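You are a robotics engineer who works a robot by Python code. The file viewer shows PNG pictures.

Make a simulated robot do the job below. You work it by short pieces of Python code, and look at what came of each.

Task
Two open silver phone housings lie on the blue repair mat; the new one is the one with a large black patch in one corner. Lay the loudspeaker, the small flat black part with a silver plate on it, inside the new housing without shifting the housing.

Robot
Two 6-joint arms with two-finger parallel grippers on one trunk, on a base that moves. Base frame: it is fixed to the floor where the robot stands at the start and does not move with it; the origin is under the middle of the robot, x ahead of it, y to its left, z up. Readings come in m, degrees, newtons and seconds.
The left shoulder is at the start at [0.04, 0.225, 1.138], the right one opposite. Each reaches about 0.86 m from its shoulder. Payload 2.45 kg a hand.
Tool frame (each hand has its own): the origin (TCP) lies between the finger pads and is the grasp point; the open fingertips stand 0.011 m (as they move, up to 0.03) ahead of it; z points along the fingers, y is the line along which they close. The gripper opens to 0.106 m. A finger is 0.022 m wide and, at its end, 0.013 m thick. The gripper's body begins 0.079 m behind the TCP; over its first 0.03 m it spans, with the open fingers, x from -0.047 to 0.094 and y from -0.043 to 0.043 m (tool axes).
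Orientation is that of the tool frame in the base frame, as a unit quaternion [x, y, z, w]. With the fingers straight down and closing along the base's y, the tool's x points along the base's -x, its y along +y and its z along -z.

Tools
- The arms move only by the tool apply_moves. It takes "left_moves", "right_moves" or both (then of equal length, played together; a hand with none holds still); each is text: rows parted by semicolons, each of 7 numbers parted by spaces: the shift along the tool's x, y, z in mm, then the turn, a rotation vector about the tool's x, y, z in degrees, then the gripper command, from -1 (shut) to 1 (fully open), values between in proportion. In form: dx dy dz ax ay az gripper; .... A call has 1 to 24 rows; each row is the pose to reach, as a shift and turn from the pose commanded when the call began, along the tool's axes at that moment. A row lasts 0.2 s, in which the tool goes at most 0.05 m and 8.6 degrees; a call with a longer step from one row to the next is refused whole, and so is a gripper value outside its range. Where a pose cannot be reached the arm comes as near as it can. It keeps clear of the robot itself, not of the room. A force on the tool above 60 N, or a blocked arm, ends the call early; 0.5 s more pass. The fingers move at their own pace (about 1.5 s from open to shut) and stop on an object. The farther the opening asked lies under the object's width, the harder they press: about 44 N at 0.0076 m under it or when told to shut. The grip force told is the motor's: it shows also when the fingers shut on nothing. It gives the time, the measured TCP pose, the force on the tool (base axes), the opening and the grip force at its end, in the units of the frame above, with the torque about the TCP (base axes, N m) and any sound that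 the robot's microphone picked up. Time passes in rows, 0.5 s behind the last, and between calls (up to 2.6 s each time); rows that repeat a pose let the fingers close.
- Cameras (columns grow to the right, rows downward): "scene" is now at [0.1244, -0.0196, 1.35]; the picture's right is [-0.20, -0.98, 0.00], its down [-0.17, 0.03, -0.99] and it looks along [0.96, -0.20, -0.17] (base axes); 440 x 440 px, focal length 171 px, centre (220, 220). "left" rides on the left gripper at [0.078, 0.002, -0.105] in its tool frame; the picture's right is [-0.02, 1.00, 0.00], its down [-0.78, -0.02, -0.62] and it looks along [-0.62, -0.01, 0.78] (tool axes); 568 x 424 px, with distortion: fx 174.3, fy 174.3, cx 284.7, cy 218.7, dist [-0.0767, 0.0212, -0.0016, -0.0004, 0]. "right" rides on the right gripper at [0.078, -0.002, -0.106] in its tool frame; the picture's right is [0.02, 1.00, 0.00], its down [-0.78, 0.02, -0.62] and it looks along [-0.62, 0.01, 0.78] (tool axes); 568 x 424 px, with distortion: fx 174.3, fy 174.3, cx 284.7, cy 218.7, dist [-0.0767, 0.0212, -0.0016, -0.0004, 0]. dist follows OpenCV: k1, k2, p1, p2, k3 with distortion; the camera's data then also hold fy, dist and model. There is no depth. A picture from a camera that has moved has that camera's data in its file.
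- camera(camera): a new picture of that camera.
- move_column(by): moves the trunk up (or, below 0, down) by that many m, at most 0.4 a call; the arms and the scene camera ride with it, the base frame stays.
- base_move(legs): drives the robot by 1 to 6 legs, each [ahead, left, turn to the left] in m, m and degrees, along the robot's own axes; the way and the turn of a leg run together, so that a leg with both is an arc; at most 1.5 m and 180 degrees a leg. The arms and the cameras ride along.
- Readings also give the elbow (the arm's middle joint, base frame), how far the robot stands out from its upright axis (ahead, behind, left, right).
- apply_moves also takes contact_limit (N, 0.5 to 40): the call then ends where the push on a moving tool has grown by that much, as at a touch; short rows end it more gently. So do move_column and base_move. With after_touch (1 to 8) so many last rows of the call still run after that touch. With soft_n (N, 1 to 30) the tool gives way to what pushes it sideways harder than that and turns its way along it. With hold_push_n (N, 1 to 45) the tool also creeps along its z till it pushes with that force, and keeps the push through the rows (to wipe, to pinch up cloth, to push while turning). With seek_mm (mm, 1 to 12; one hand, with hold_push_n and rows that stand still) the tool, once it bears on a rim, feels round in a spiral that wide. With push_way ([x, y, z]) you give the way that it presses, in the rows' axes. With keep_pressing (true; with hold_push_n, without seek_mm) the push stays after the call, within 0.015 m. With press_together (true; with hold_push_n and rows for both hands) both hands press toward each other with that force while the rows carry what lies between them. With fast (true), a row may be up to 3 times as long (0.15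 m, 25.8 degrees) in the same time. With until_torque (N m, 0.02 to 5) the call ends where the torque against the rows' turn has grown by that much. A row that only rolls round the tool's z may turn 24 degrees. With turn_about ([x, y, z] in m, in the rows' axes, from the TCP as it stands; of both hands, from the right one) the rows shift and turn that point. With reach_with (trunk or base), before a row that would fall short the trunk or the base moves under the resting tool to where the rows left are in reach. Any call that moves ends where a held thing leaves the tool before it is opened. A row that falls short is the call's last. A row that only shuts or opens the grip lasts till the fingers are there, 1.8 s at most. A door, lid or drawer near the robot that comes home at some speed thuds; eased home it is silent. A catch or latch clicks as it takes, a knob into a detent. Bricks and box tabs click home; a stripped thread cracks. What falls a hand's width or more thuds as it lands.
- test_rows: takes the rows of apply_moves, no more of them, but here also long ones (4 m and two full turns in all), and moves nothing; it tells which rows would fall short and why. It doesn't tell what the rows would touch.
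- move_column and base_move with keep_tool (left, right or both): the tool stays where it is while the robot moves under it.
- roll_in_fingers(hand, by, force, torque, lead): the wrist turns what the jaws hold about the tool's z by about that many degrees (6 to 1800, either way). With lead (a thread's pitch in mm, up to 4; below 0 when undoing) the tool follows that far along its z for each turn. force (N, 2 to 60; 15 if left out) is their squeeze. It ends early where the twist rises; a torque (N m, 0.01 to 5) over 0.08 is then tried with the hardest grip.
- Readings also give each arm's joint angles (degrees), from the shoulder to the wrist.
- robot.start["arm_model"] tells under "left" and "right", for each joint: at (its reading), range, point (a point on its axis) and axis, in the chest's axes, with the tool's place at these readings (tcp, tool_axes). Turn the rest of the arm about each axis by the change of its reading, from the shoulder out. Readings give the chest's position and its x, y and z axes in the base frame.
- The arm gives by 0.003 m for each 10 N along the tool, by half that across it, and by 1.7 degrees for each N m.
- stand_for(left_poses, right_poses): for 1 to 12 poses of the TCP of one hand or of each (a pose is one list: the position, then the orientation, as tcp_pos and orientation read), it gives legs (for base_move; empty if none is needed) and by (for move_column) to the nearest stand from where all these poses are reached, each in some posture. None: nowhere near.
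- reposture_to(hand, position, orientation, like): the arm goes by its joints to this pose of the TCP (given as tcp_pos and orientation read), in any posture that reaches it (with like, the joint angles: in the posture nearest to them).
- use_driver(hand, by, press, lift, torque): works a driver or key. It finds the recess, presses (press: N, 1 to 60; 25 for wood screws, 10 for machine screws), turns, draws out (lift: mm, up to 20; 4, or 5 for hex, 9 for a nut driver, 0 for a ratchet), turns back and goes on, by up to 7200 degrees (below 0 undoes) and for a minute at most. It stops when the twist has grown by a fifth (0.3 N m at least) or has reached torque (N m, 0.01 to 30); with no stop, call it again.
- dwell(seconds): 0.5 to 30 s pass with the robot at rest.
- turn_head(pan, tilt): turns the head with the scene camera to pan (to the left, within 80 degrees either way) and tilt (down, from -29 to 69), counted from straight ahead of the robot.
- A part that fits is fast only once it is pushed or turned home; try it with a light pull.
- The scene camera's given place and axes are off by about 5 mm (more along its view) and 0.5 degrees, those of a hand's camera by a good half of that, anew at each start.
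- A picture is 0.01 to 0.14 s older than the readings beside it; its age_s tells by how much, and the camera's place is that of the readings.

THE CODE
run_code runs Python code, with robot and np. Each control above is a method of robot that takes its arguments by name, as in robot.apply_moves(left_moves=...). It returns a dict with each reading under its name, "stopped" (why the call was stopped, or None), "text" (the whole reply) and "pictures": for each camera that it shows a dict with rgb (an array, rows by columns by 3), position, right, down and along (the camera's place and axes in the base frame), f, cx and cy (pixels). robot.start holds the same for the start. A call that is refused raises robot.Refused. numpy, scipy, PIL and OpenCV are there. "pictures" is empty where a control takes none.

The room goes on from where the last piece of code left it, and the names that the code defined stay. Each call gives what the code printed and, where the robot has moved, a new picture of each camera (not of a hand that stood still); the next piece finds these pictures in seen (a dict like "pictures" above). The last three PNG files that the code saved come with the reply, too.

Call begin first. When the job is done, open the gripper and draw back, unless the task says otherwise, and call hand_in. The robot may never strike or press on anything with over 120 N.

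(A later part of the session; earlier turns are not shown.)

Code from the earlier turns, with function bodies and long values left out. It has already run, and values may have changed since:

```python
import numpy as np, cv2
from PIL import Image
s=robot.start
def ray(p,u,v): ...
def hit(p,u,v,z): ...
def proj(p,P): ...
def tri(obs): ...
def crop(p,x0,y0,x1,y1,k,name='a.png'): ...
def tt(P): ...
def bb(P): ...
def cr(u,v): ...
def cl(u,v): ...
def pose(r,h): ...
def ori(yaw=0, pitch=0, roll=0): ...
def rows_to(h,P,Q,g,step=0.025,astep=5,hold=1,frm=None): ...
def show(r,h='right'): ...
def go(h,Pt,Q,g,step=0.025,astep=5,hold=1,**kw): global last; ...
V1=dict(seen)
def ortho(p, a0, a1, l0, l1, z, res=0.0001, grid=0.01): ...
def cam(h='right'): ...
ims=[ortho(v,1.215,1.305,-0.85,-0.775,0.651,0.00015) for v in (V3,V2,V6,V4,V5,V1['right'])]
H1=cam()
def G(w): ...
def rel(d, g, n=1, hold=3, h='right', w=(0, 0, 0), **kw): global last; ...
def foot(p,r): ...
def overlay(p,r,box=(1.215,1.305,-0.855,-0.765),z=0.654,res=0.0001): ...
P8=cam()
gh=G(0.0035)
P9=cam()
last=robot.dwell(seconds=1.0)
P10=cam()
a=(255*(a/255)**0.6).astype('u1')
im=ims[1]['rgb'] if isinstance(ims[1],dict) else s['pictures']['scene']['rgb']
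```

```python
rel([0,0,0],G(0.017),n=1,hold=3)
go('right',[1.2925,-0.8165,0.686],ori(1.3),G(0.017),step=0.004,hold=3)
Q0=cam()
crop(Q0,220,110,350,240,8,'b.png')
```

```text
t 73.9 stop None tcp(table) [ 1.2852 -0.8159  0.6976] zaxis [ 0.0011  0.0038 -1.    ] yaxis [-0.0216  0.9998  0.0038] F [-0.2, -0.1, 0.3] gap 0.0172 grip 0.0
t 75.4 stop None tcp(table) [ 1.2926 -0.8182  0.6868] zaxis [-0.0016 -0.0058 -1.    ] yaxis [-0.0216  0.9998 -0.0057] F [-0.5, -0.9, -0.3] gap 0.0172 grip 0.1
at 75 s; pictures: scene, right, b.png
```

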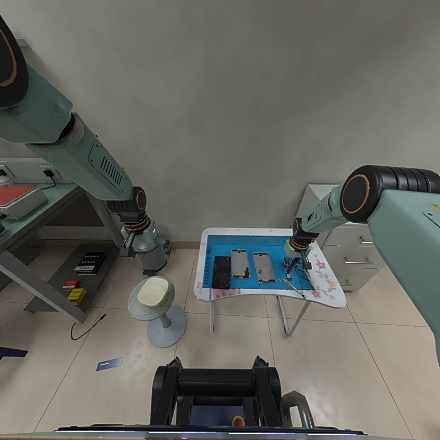

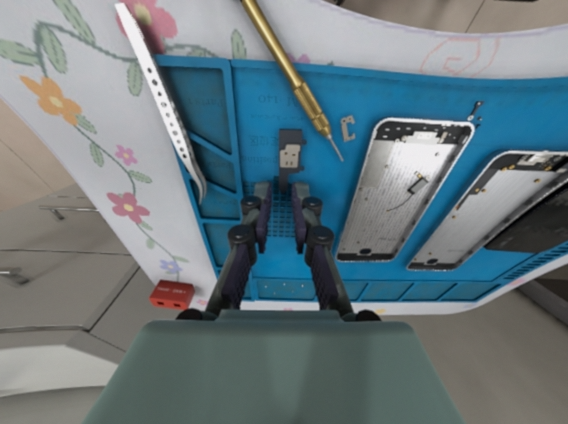

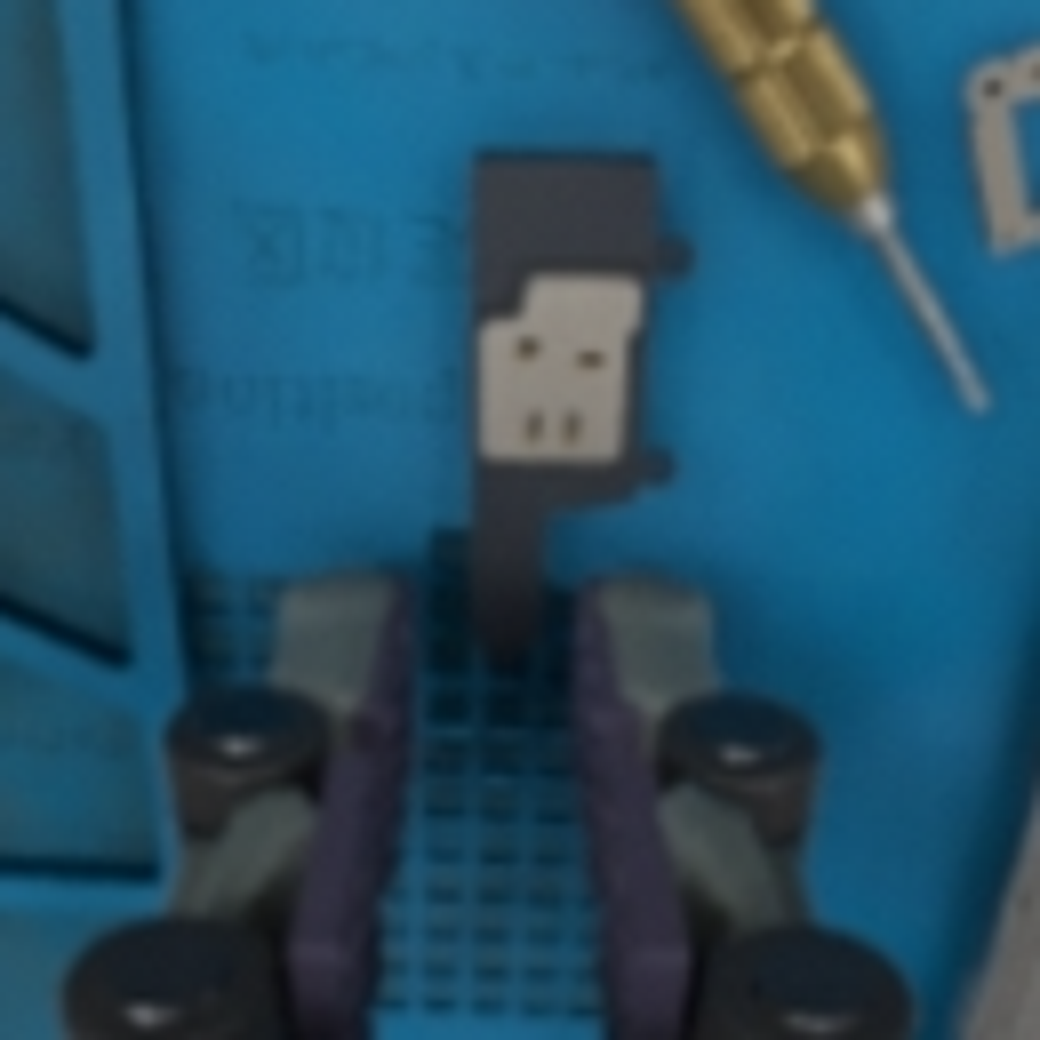

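```python
rel([-0.5,1.2,-3],G(0.017),n=2,hold=1)
rel([0,0,-8],G(0.017),n=14,hold=0,contact_limit=2.5)
Q1=cam()
rel([0,0,-0.3],gh,n=1,hold=7)
print(last['right_mean force'] if 'right_mean force' in last else None)
Q2=cam()
Image.fromarray(np.hstack([v['rgb'][110:225,245:345] for v in (Q1,Q2)])).resize((1600,920),Image.BICUBIC).save('b.png')
```

```text
t 76.2 stop None tcp(table) [ 1.2912 -0.8169  0.6842] zaxis [-0.0016 -0.0058 -1.    ] yaxis [-0.0216  0.9998 -0.0057] F [1.1, 0.3, -0.1] gap 0.0172 grip 0.1
t 78.8 stop stopped in row 11 (right hand): the force on the tool changed by as much as was asked; the commanded pose now lies on the row's line, as far along as the tool got tcp(table) [ 1.2907 -0.8161  0.6788] zaxis [-0.0016 -0.0058 -1.    ] yaxis [-0.0216  0.9998 -0.0057] F [-0.3, 0.1, 0.9] gap 0.0172 grip 0.0
t 81.0 stop None tcp(table) [ 1.2903 -0.8161  0.6784] zaxis [-0.0016 -0.0058 -1.    ] yaxis [-0.0216  0.9998 -0.0057] F [0.6, 0.2, 0.0] gap 0.0082 grip 32.7
[0.29, 0.29, -0.05]
at 81 s; pictures: scene, right, b.png
```

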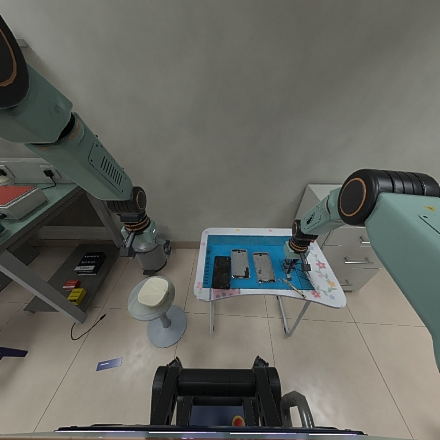

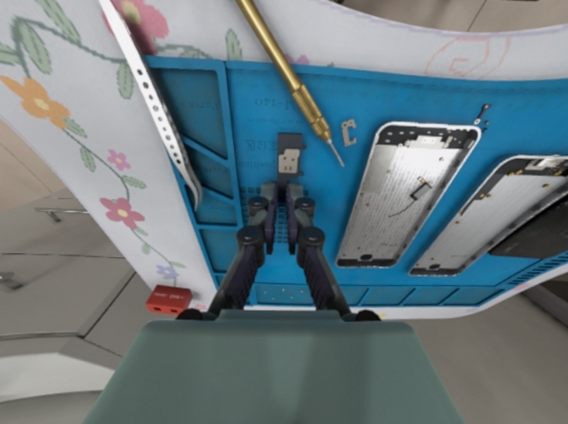

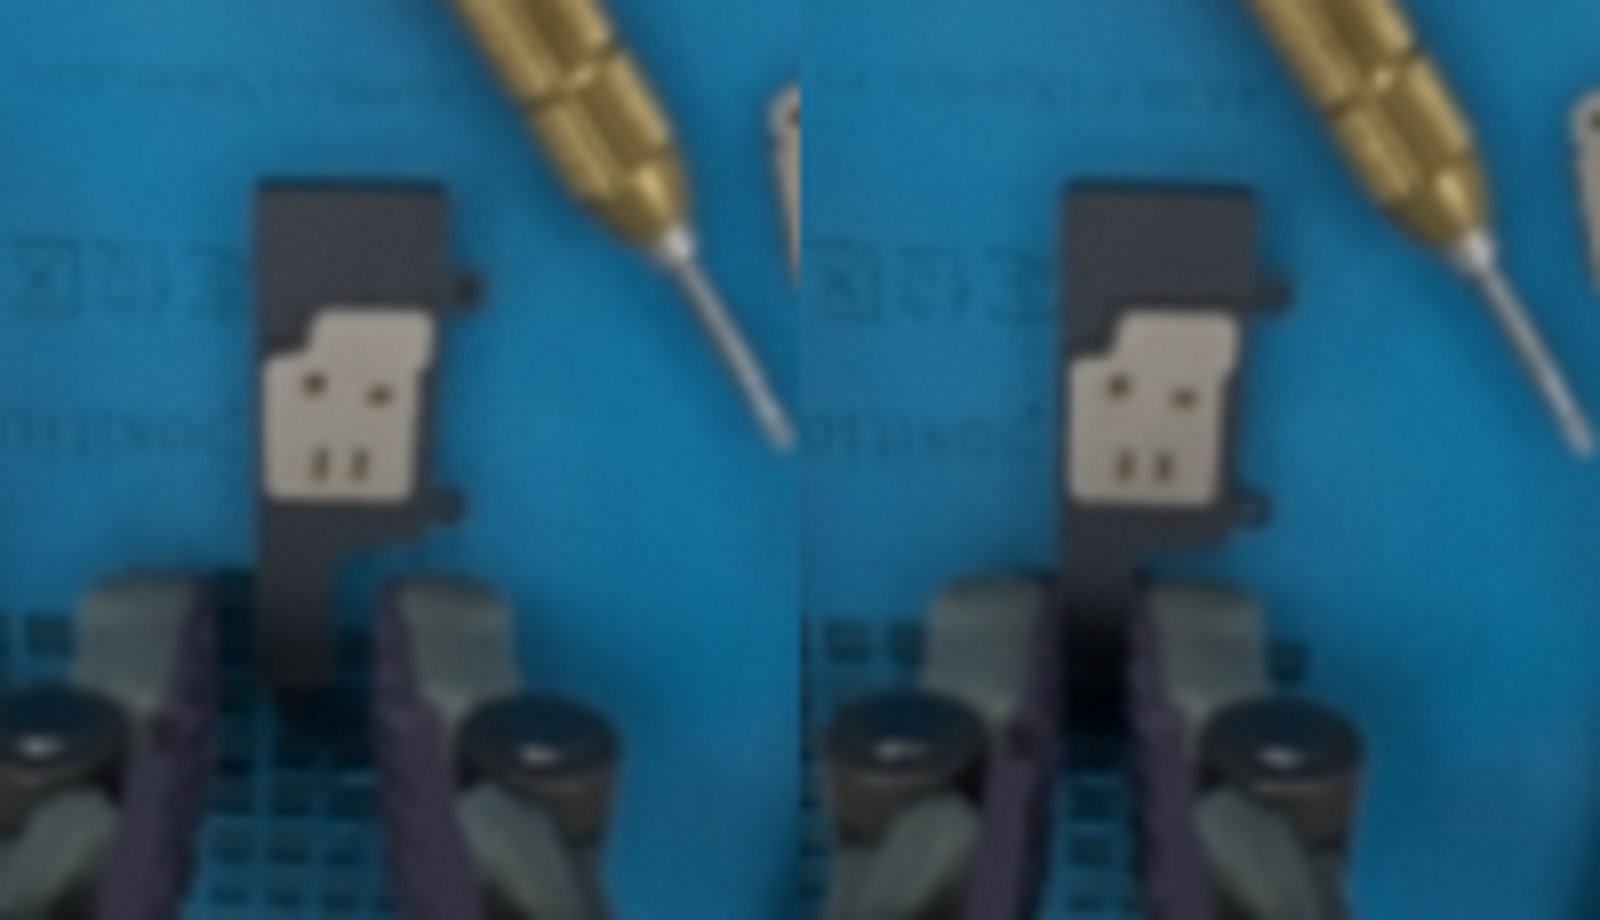

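```python
rel([0,0,6],gh,n=3,hold=1)
Q3=cam()
last=robot.dwell(seconds=3);show(last)
Q4=cam()
Image.fromarray(np.hstack([v['rgb'][115:215,255:325] for v in (Q2,Q3,Q4)])).resize((1890,900),Image.BICUBIC).save('b.png')
def plate(p,box=(130,185,270,310)):
    y0,y1,x0,x1=box
    a=cv2.resize(p['rgb'][y0:y1,x0:x1],None,fx=8,fy=8,interpolation=cv2.INTER_CUBIC).astype(int)
    m=(a[...,0]>100).astype('u1')
    n,lab,st,c=cv2.connectedComponentsWithStats(m);i=1+np.argmax(st[1:,4])
    return np.round(np.r_[c[i]/8+[x0,y0],st[i,2:4]/8,st[i,4]/64],2)
for v in (Q2,Q3,Q4): print(plate(v))
```

```text
t 82.0 stop None tcp(table) [ 1.2897 -0.8168  0.684 ] zaxis [-0.0016 -0.0058 -1.    ] yaxis [-0.0216  0.9998 -0.0057] F [-0.3, -0.1, -0.6] gap 0.0082 grip 32.2
t 85.0 stop None tcp(table) [ 1.2896 -0.8169  0.684 ] zaxis [-0.0016 -0.0058 -1.    ] yaxis [-0.0216  0.9998 -0.0057] F [-0.5, -0.3, -0.3] gap 0.0082 grip 32.6
[288.92 161.06  20.75  23.75 398.2 ]
[288.9  160.99  20.62  23.62 387.34]
[288.84 161.12  21.12  24.12 424.62]
at 85 s; pictures: scene, right, b.png
```

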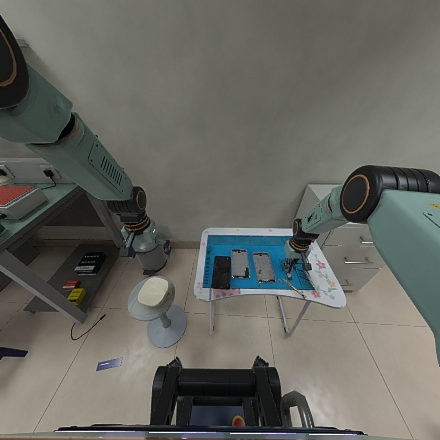

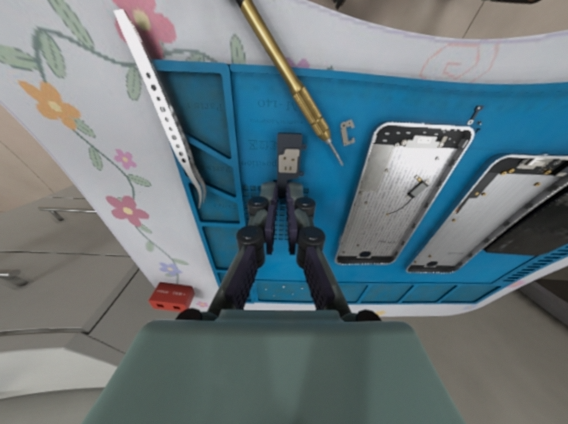

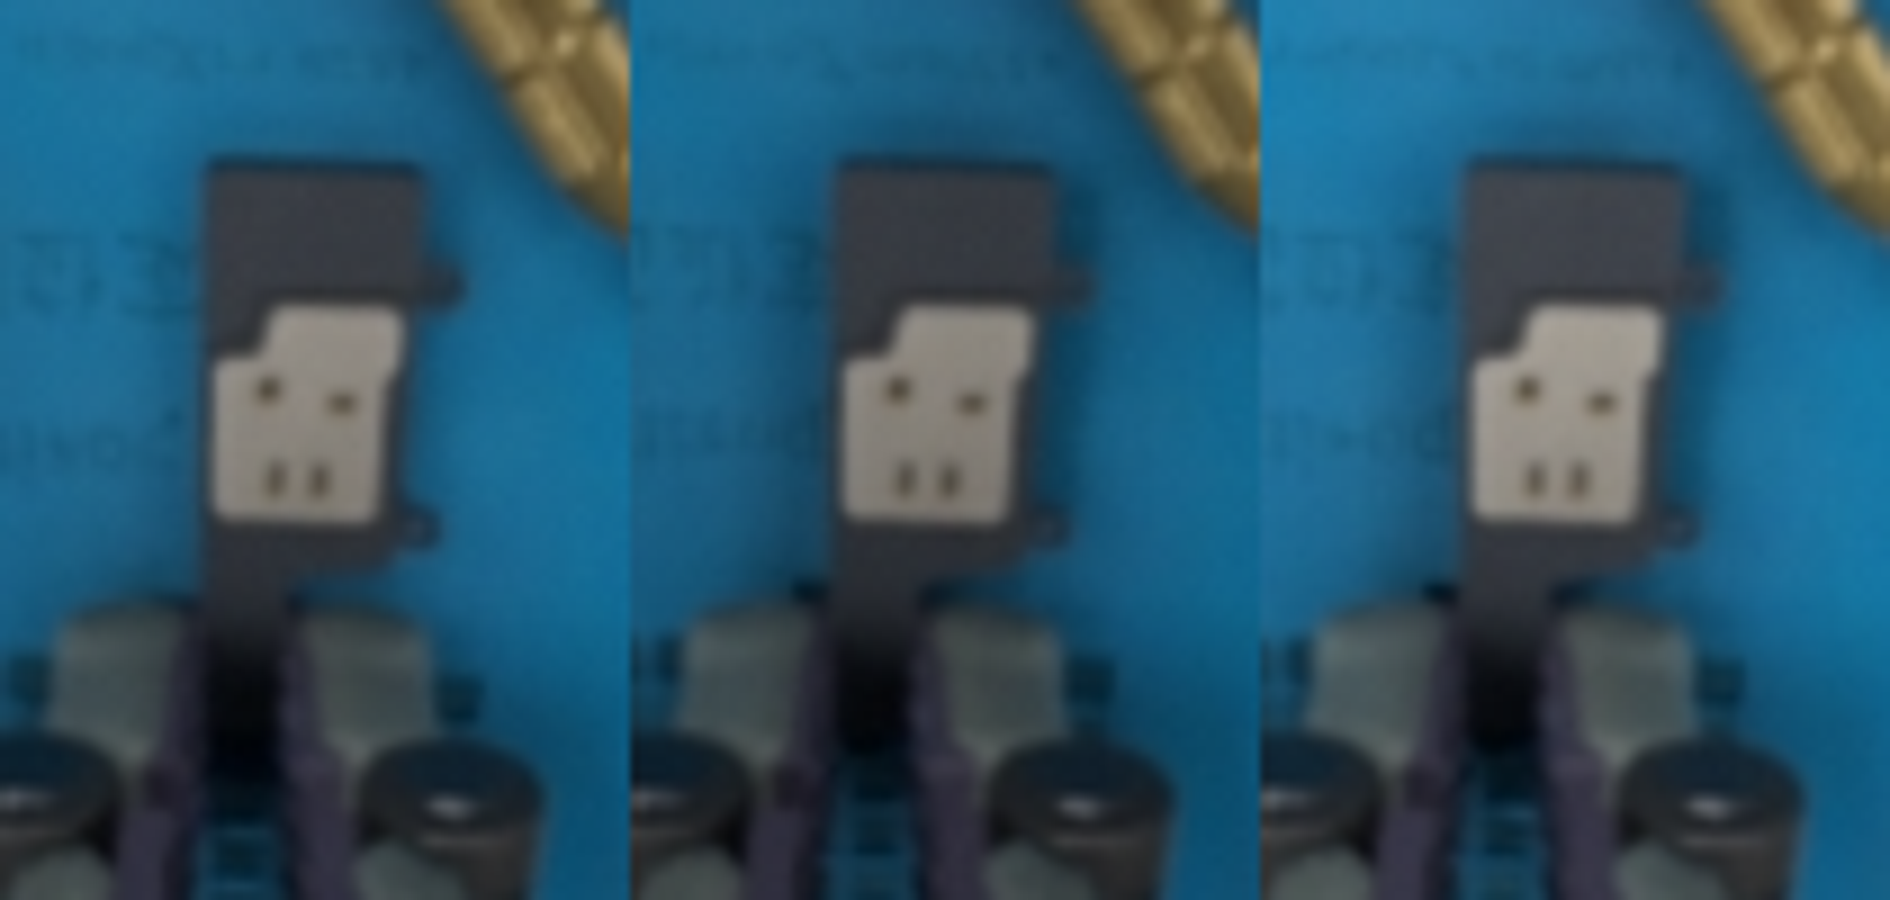

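```python
rel([0,0,13],gh,n=6,hold=1)
print(plate(cam()))
assert last['right_grip_force']>20
rel([50,0,0],gh,n=10,hold=1)
Q5=cam();print(plate(Q5))
crop(Q5,220,110,350,240,8,'b.png')
```

```text
t 86.7 stop None tcp(table) [ 1.2919 -0.8163  0.6967] zaxis [-0.0016 -0.0058 -1.    ] yaxis [-0.0216  0.9998 -0.0057] F [0.3, -0.2, 0.1] gap 0.0082 grip 32.8
[288.84 161.07  21.    23.88 410.94]
t 89.3 stop None tcp(table) [ 1.3418 -0.8176  0.6971] zaxis [-0.0041 -0.0072 -1.    ] yaxis [-0.0216  0.9997 -0.0071] F [0.3, -0.3, 0.1] gap 0.0082 grip 32.9
[288.8  161.06  21.    23.88 408.08]
at 89 s; pictures: scene, right, b.png
```

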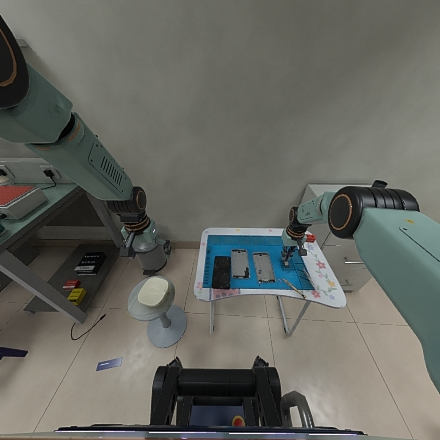

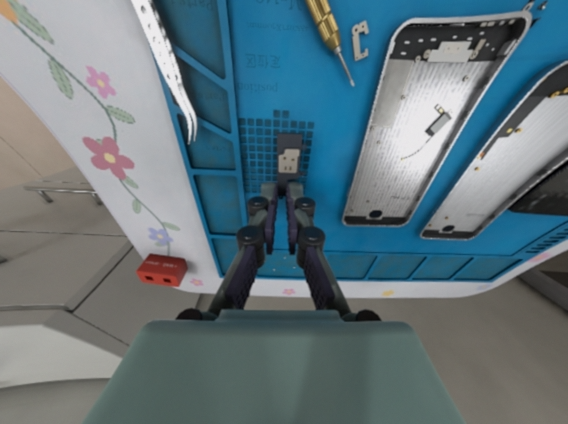

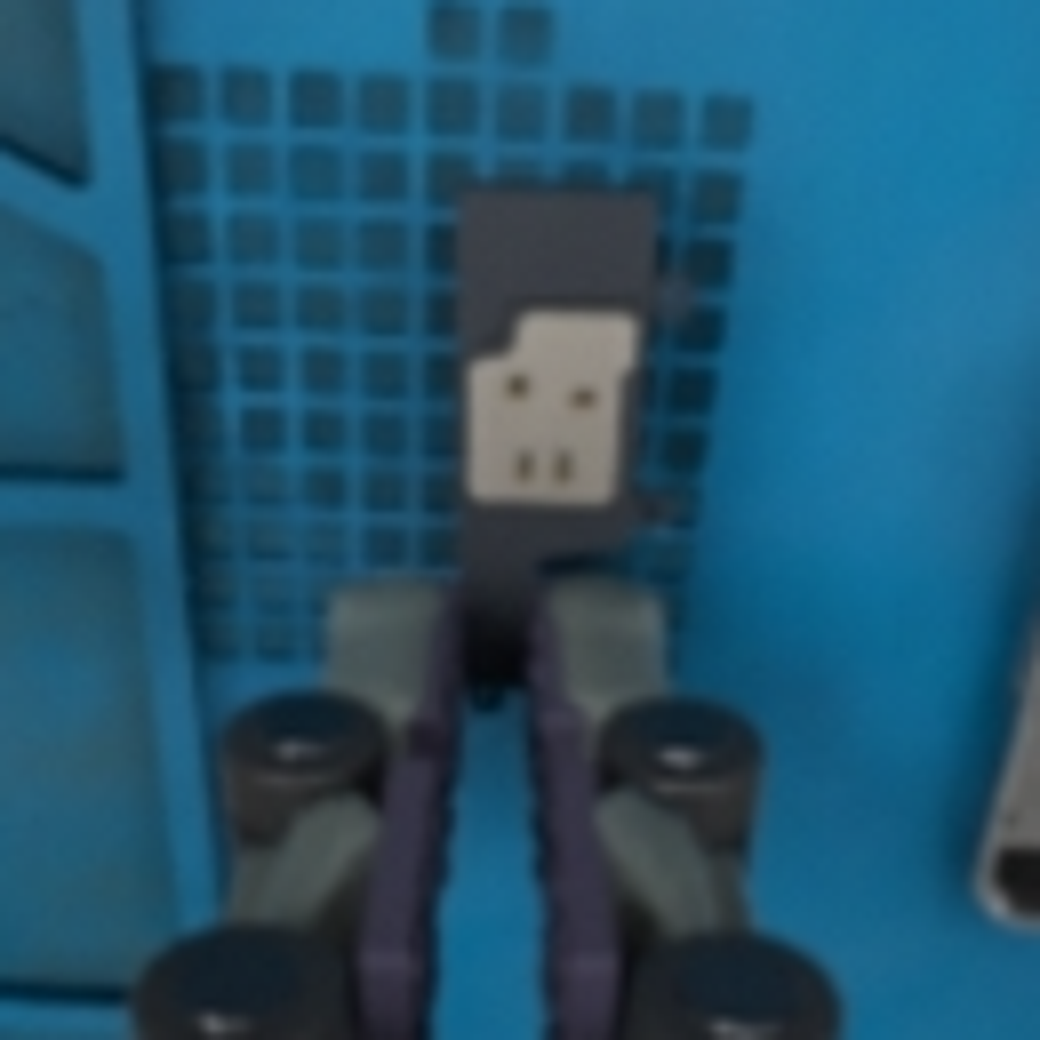

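```python
rel([0,0,6],gh,n=2,hold=0)
go('right',[1.345,-0.612,0.703],ori(-0.5),gh,step=0.009,hold=2)
Q6=cam();print(plate(Q6))
Image.fromarray(ortho(Q6,1.23,1.42,-0.68,-0.54,0.654,0.0002,0.02)).save('a.png')
```

```text
t 90.0 stop None tcp(table) [ 1.3429 -0.8162  0.7026] zaxis [-0.0022 -0.0077 -1.    ] yaxis [-0.0197  0.9998 -0.0077] F [0.2, 0.2, 0.0] gap 0.0082 grip 32.5
t 94.9 stop None tcp(table) [ 1.3433 -0.6127  0.7038] zaxis [-0.0046  0.0055 -1.    ] yaxis [0.0075 1.     0.0055] F [-0.8, 0.4, 0.2] gap 0.0082 grip 32.8
[298.88 149.55  40.    55.   498.98]
at 95 s; pictures: scene, right, a.png
```

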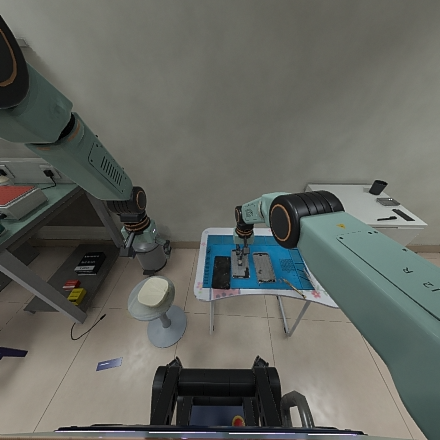

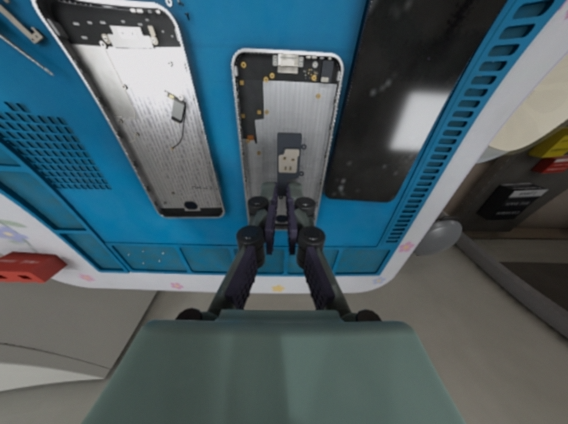

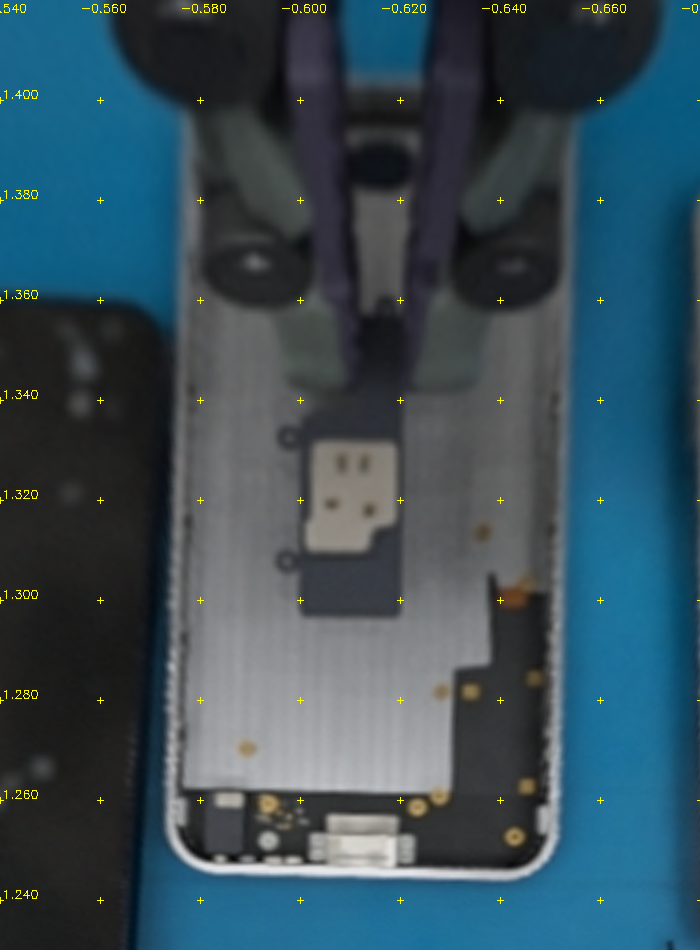

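```python
rel([0,0,-17],gh,n=7,hold=1,contact_limit=3)
Q7=cam()
if not last['stopped']:
    rel([0,0,-10],gh,n=22,hold=0,contact_limit=2.0)
Q8=cam()
Image.fromarray(np.hstack([v['rgb'][105:225,235:335] for v in (Q7,Q8)])).resize((1600,960),Image.BICUBIC).save('b.png')
```

```text
t 96.8 stop None tcp(table) [ 1.3416 -0.6128  0.6867] zaxis [-0.0016  0.0088 -1.    ] yaxis [0.0051 0.9999 0.0088] F [-0.5, 0.0, -0.5] gap 0.0082 grip 32.1
t 101.5 stop stopped in row 21 (right hand): the force on the tool changed by as much as was asked; the commanded pose now lies on the row's line, as far along as the tool got tcp(table) [ 1.343  -0.6133  0.6792] zaxis [-0.0021  0.0069 -1.    ] yaxis [0.0051 1.     0.0069] F [0.4, 0.6, 0.1] gap 0.0082 grip 32.1
at 102 s; pictures: scene, right, b.png
```

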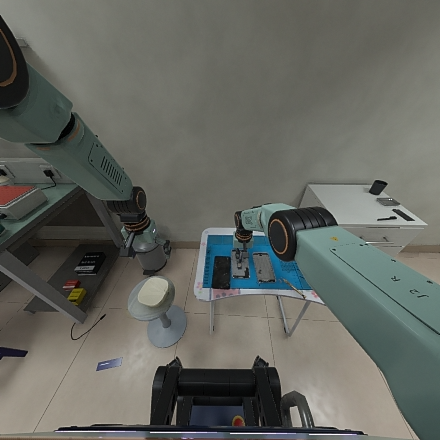

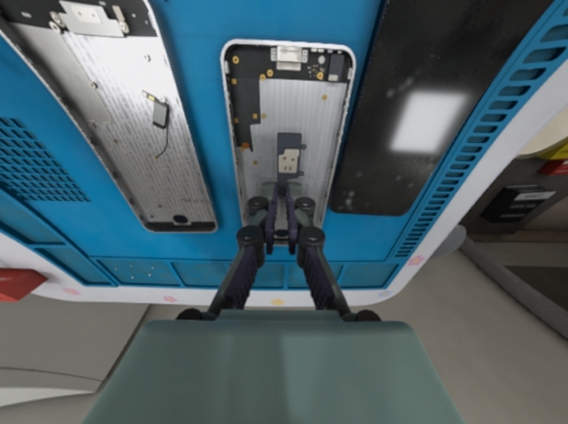

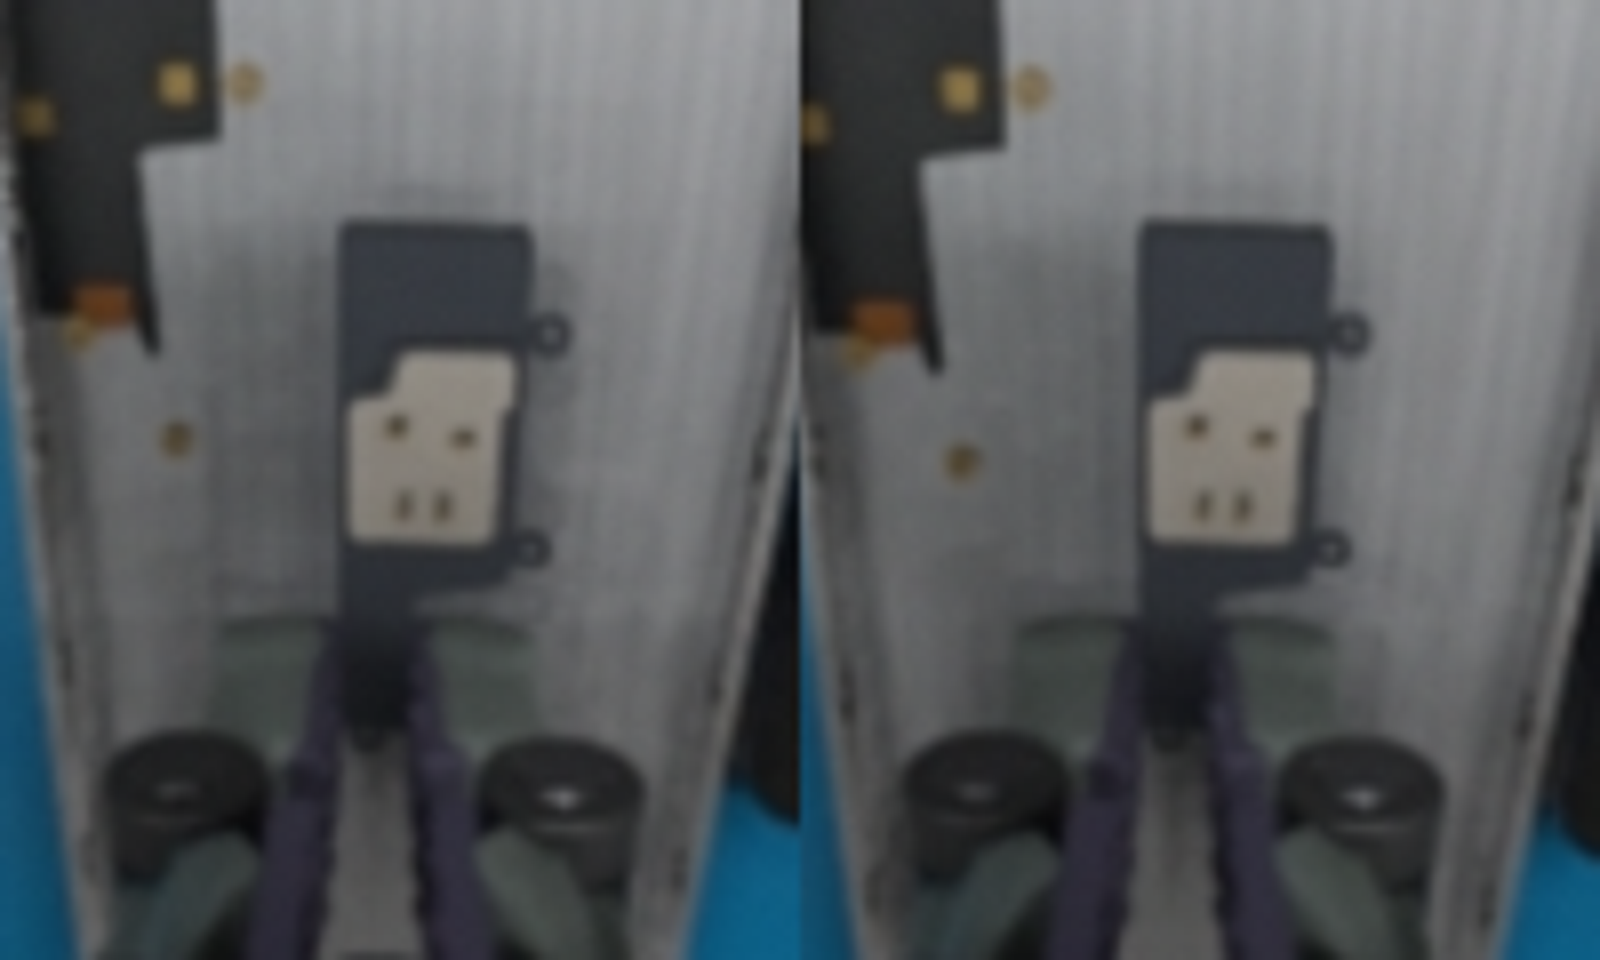

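```python
rel([0,0,0.3],G(0.017),n=1,hold=6)
assert last['right_finger_gap']>0.014
rel([0,0,12],G(0.017),n=6,hold=0)
rel([0,0,30],G(0.017),n=4,hold=1)
go('right',[1.36,-0.61,0.72],ori(),G(0.029),hold=3)
F1=cam()
Image.fromarray(np.hstack([ortho(v,1.23,1.43,-0.67,-0.55,0.654,0.0002,0.02) for v in (H1,F1)])).save('b.png')
```

```text
t 103.3 stop None tcp(table) [ 1.343  -0.6131  0.6797] zaxis [ 0.0004  0.0082 -1.    ] yaxis [0.0051 1.     0.0082] F [-0.1, 0.8, 1.3] gap 0.0169 grip 0.0
t 104.9 stop None tcp(table) [ 1.3422 -0.6127  0.6913] zaxis [ 0.0004  0.0082 -1.    ] yaxis [0.0051 1.     0.0082] F [-0.6, -0.2, 0.1] gap 0.0169 grip 0.0
t 106.1 stop None tcp(table) [ 1.3431 -0.613   0.7204] zaxis [ 0.0004  0.0082 -1.    ] yaxis [0.0051 1.     0.0082] F [-0.7, -0.4, 0.0] gap 0.0169 grip 0.0
t 106.9 stop None tcp(table) [ 1.3605 -0.6103  0.7228] zaxis [ 0.  0. -1.] yaxis [0.0051 1.     0.    ] F [0.6, 0.0, -0.3] gap 0.0288 grip 0.1
at 107 s; pictures: scene, right, b.png
```

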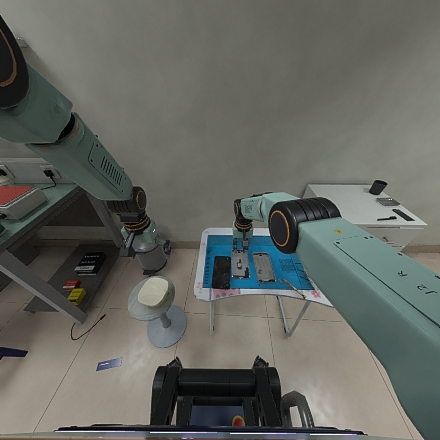

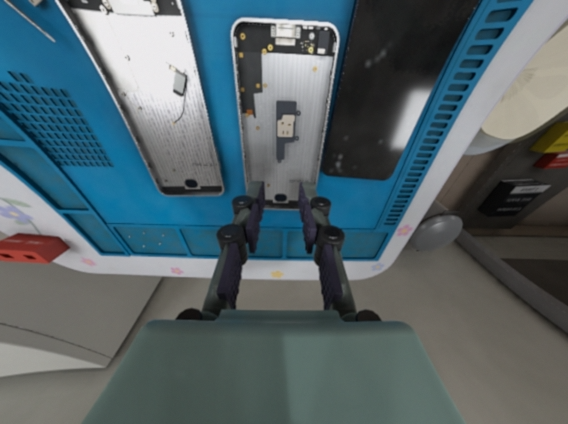

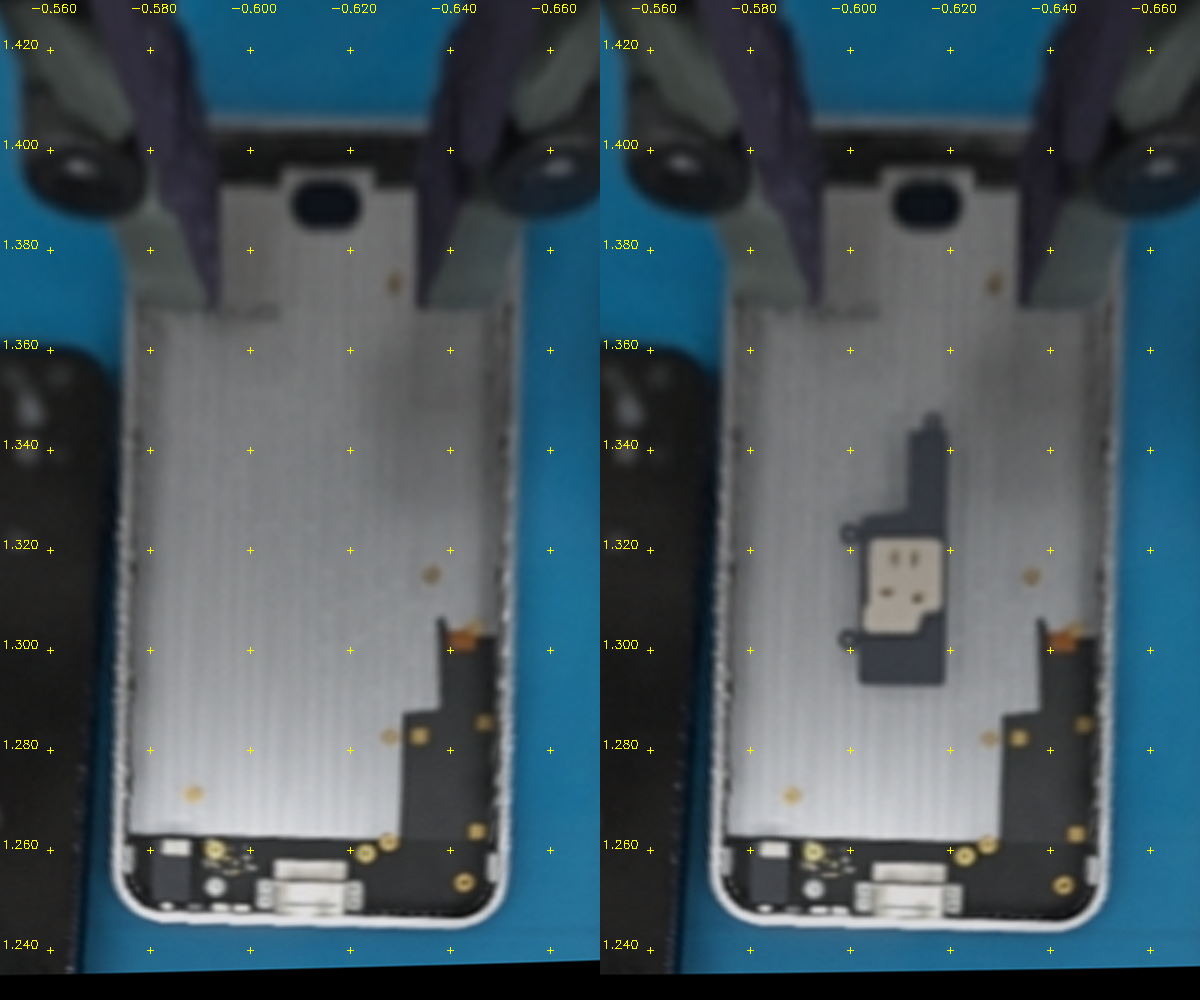

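```python
go('right',[1.33,-0.64,0.80],ori(),1,hold=2)
go('right',[1.249,-0.7387,0.826],ori(),1,hold=3)
F2=cam()
Image.fromarray(np.vstack([ortho(v,1.14,1.44,-0.95,-0.44,0.654,0.0004,0) for v in (V1['right'],F2)])).save('b.png')
```

```text
t 108.4 stop None tcp(table) [ 1.3308 -0.6395  0.7984] zaxis [-0.0036 -0.0052 -1.    ] yaxis [-0.0013  1.     -0.0052] F [0.4, -0.3, -0.6] gap 0.1061 grip 0.1
t 110.6 stop None tcp(table) [ 1.2499 -0.7382  0.8251] zaxis [ 0.  0. -1.] yaxis [-0.0032  1.      0.    ] F [-0.2, 0.4, -0.4] gap 0.1061 grip 0.0
at 111 s; pictures: scene, right, b.png
```

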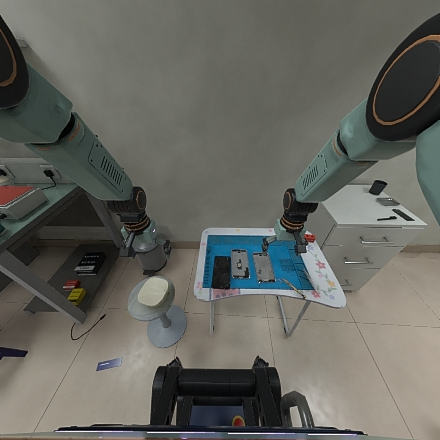

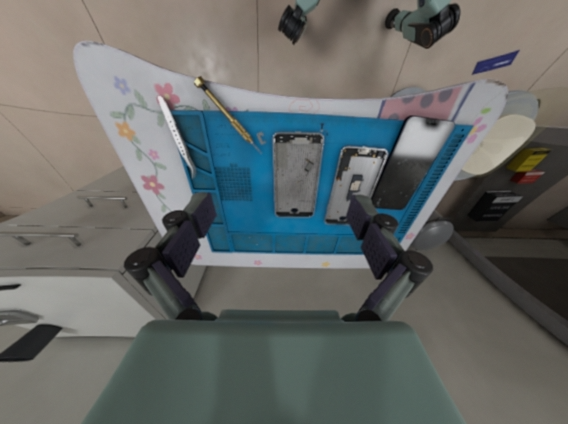

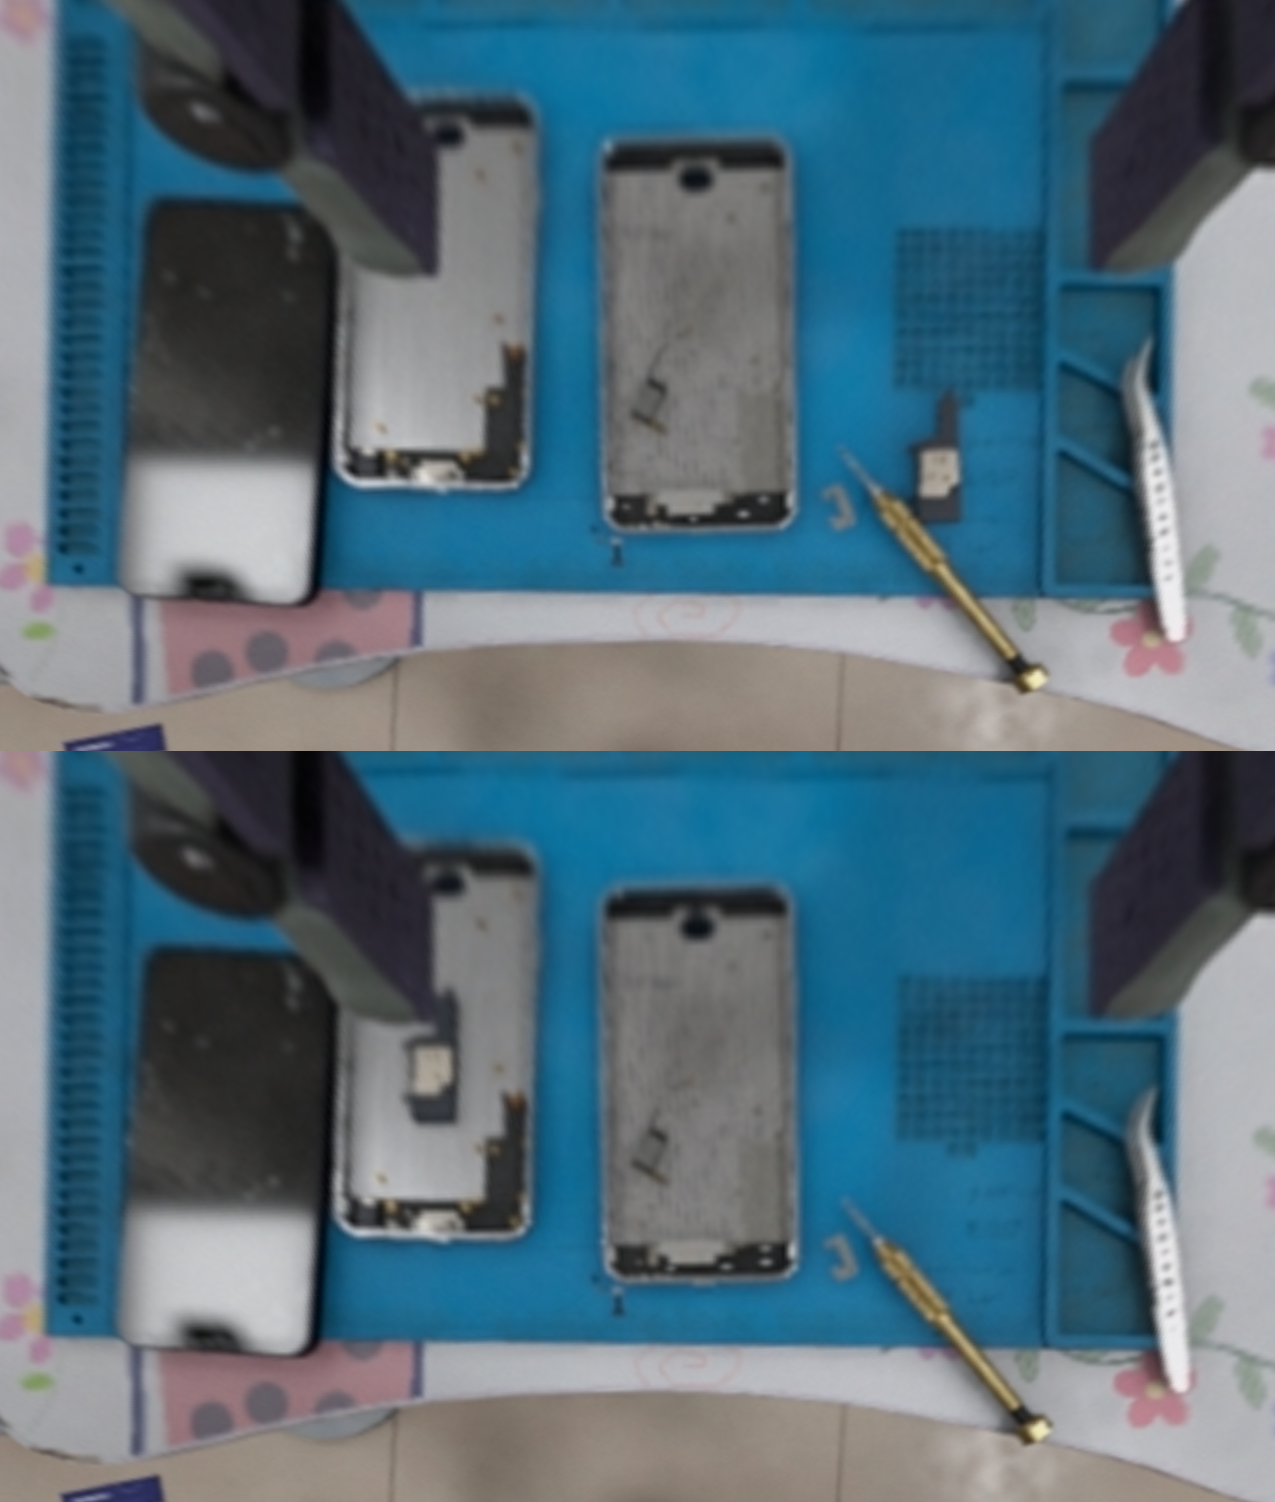

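Request:
hand_in()

```text
Handed in.
```

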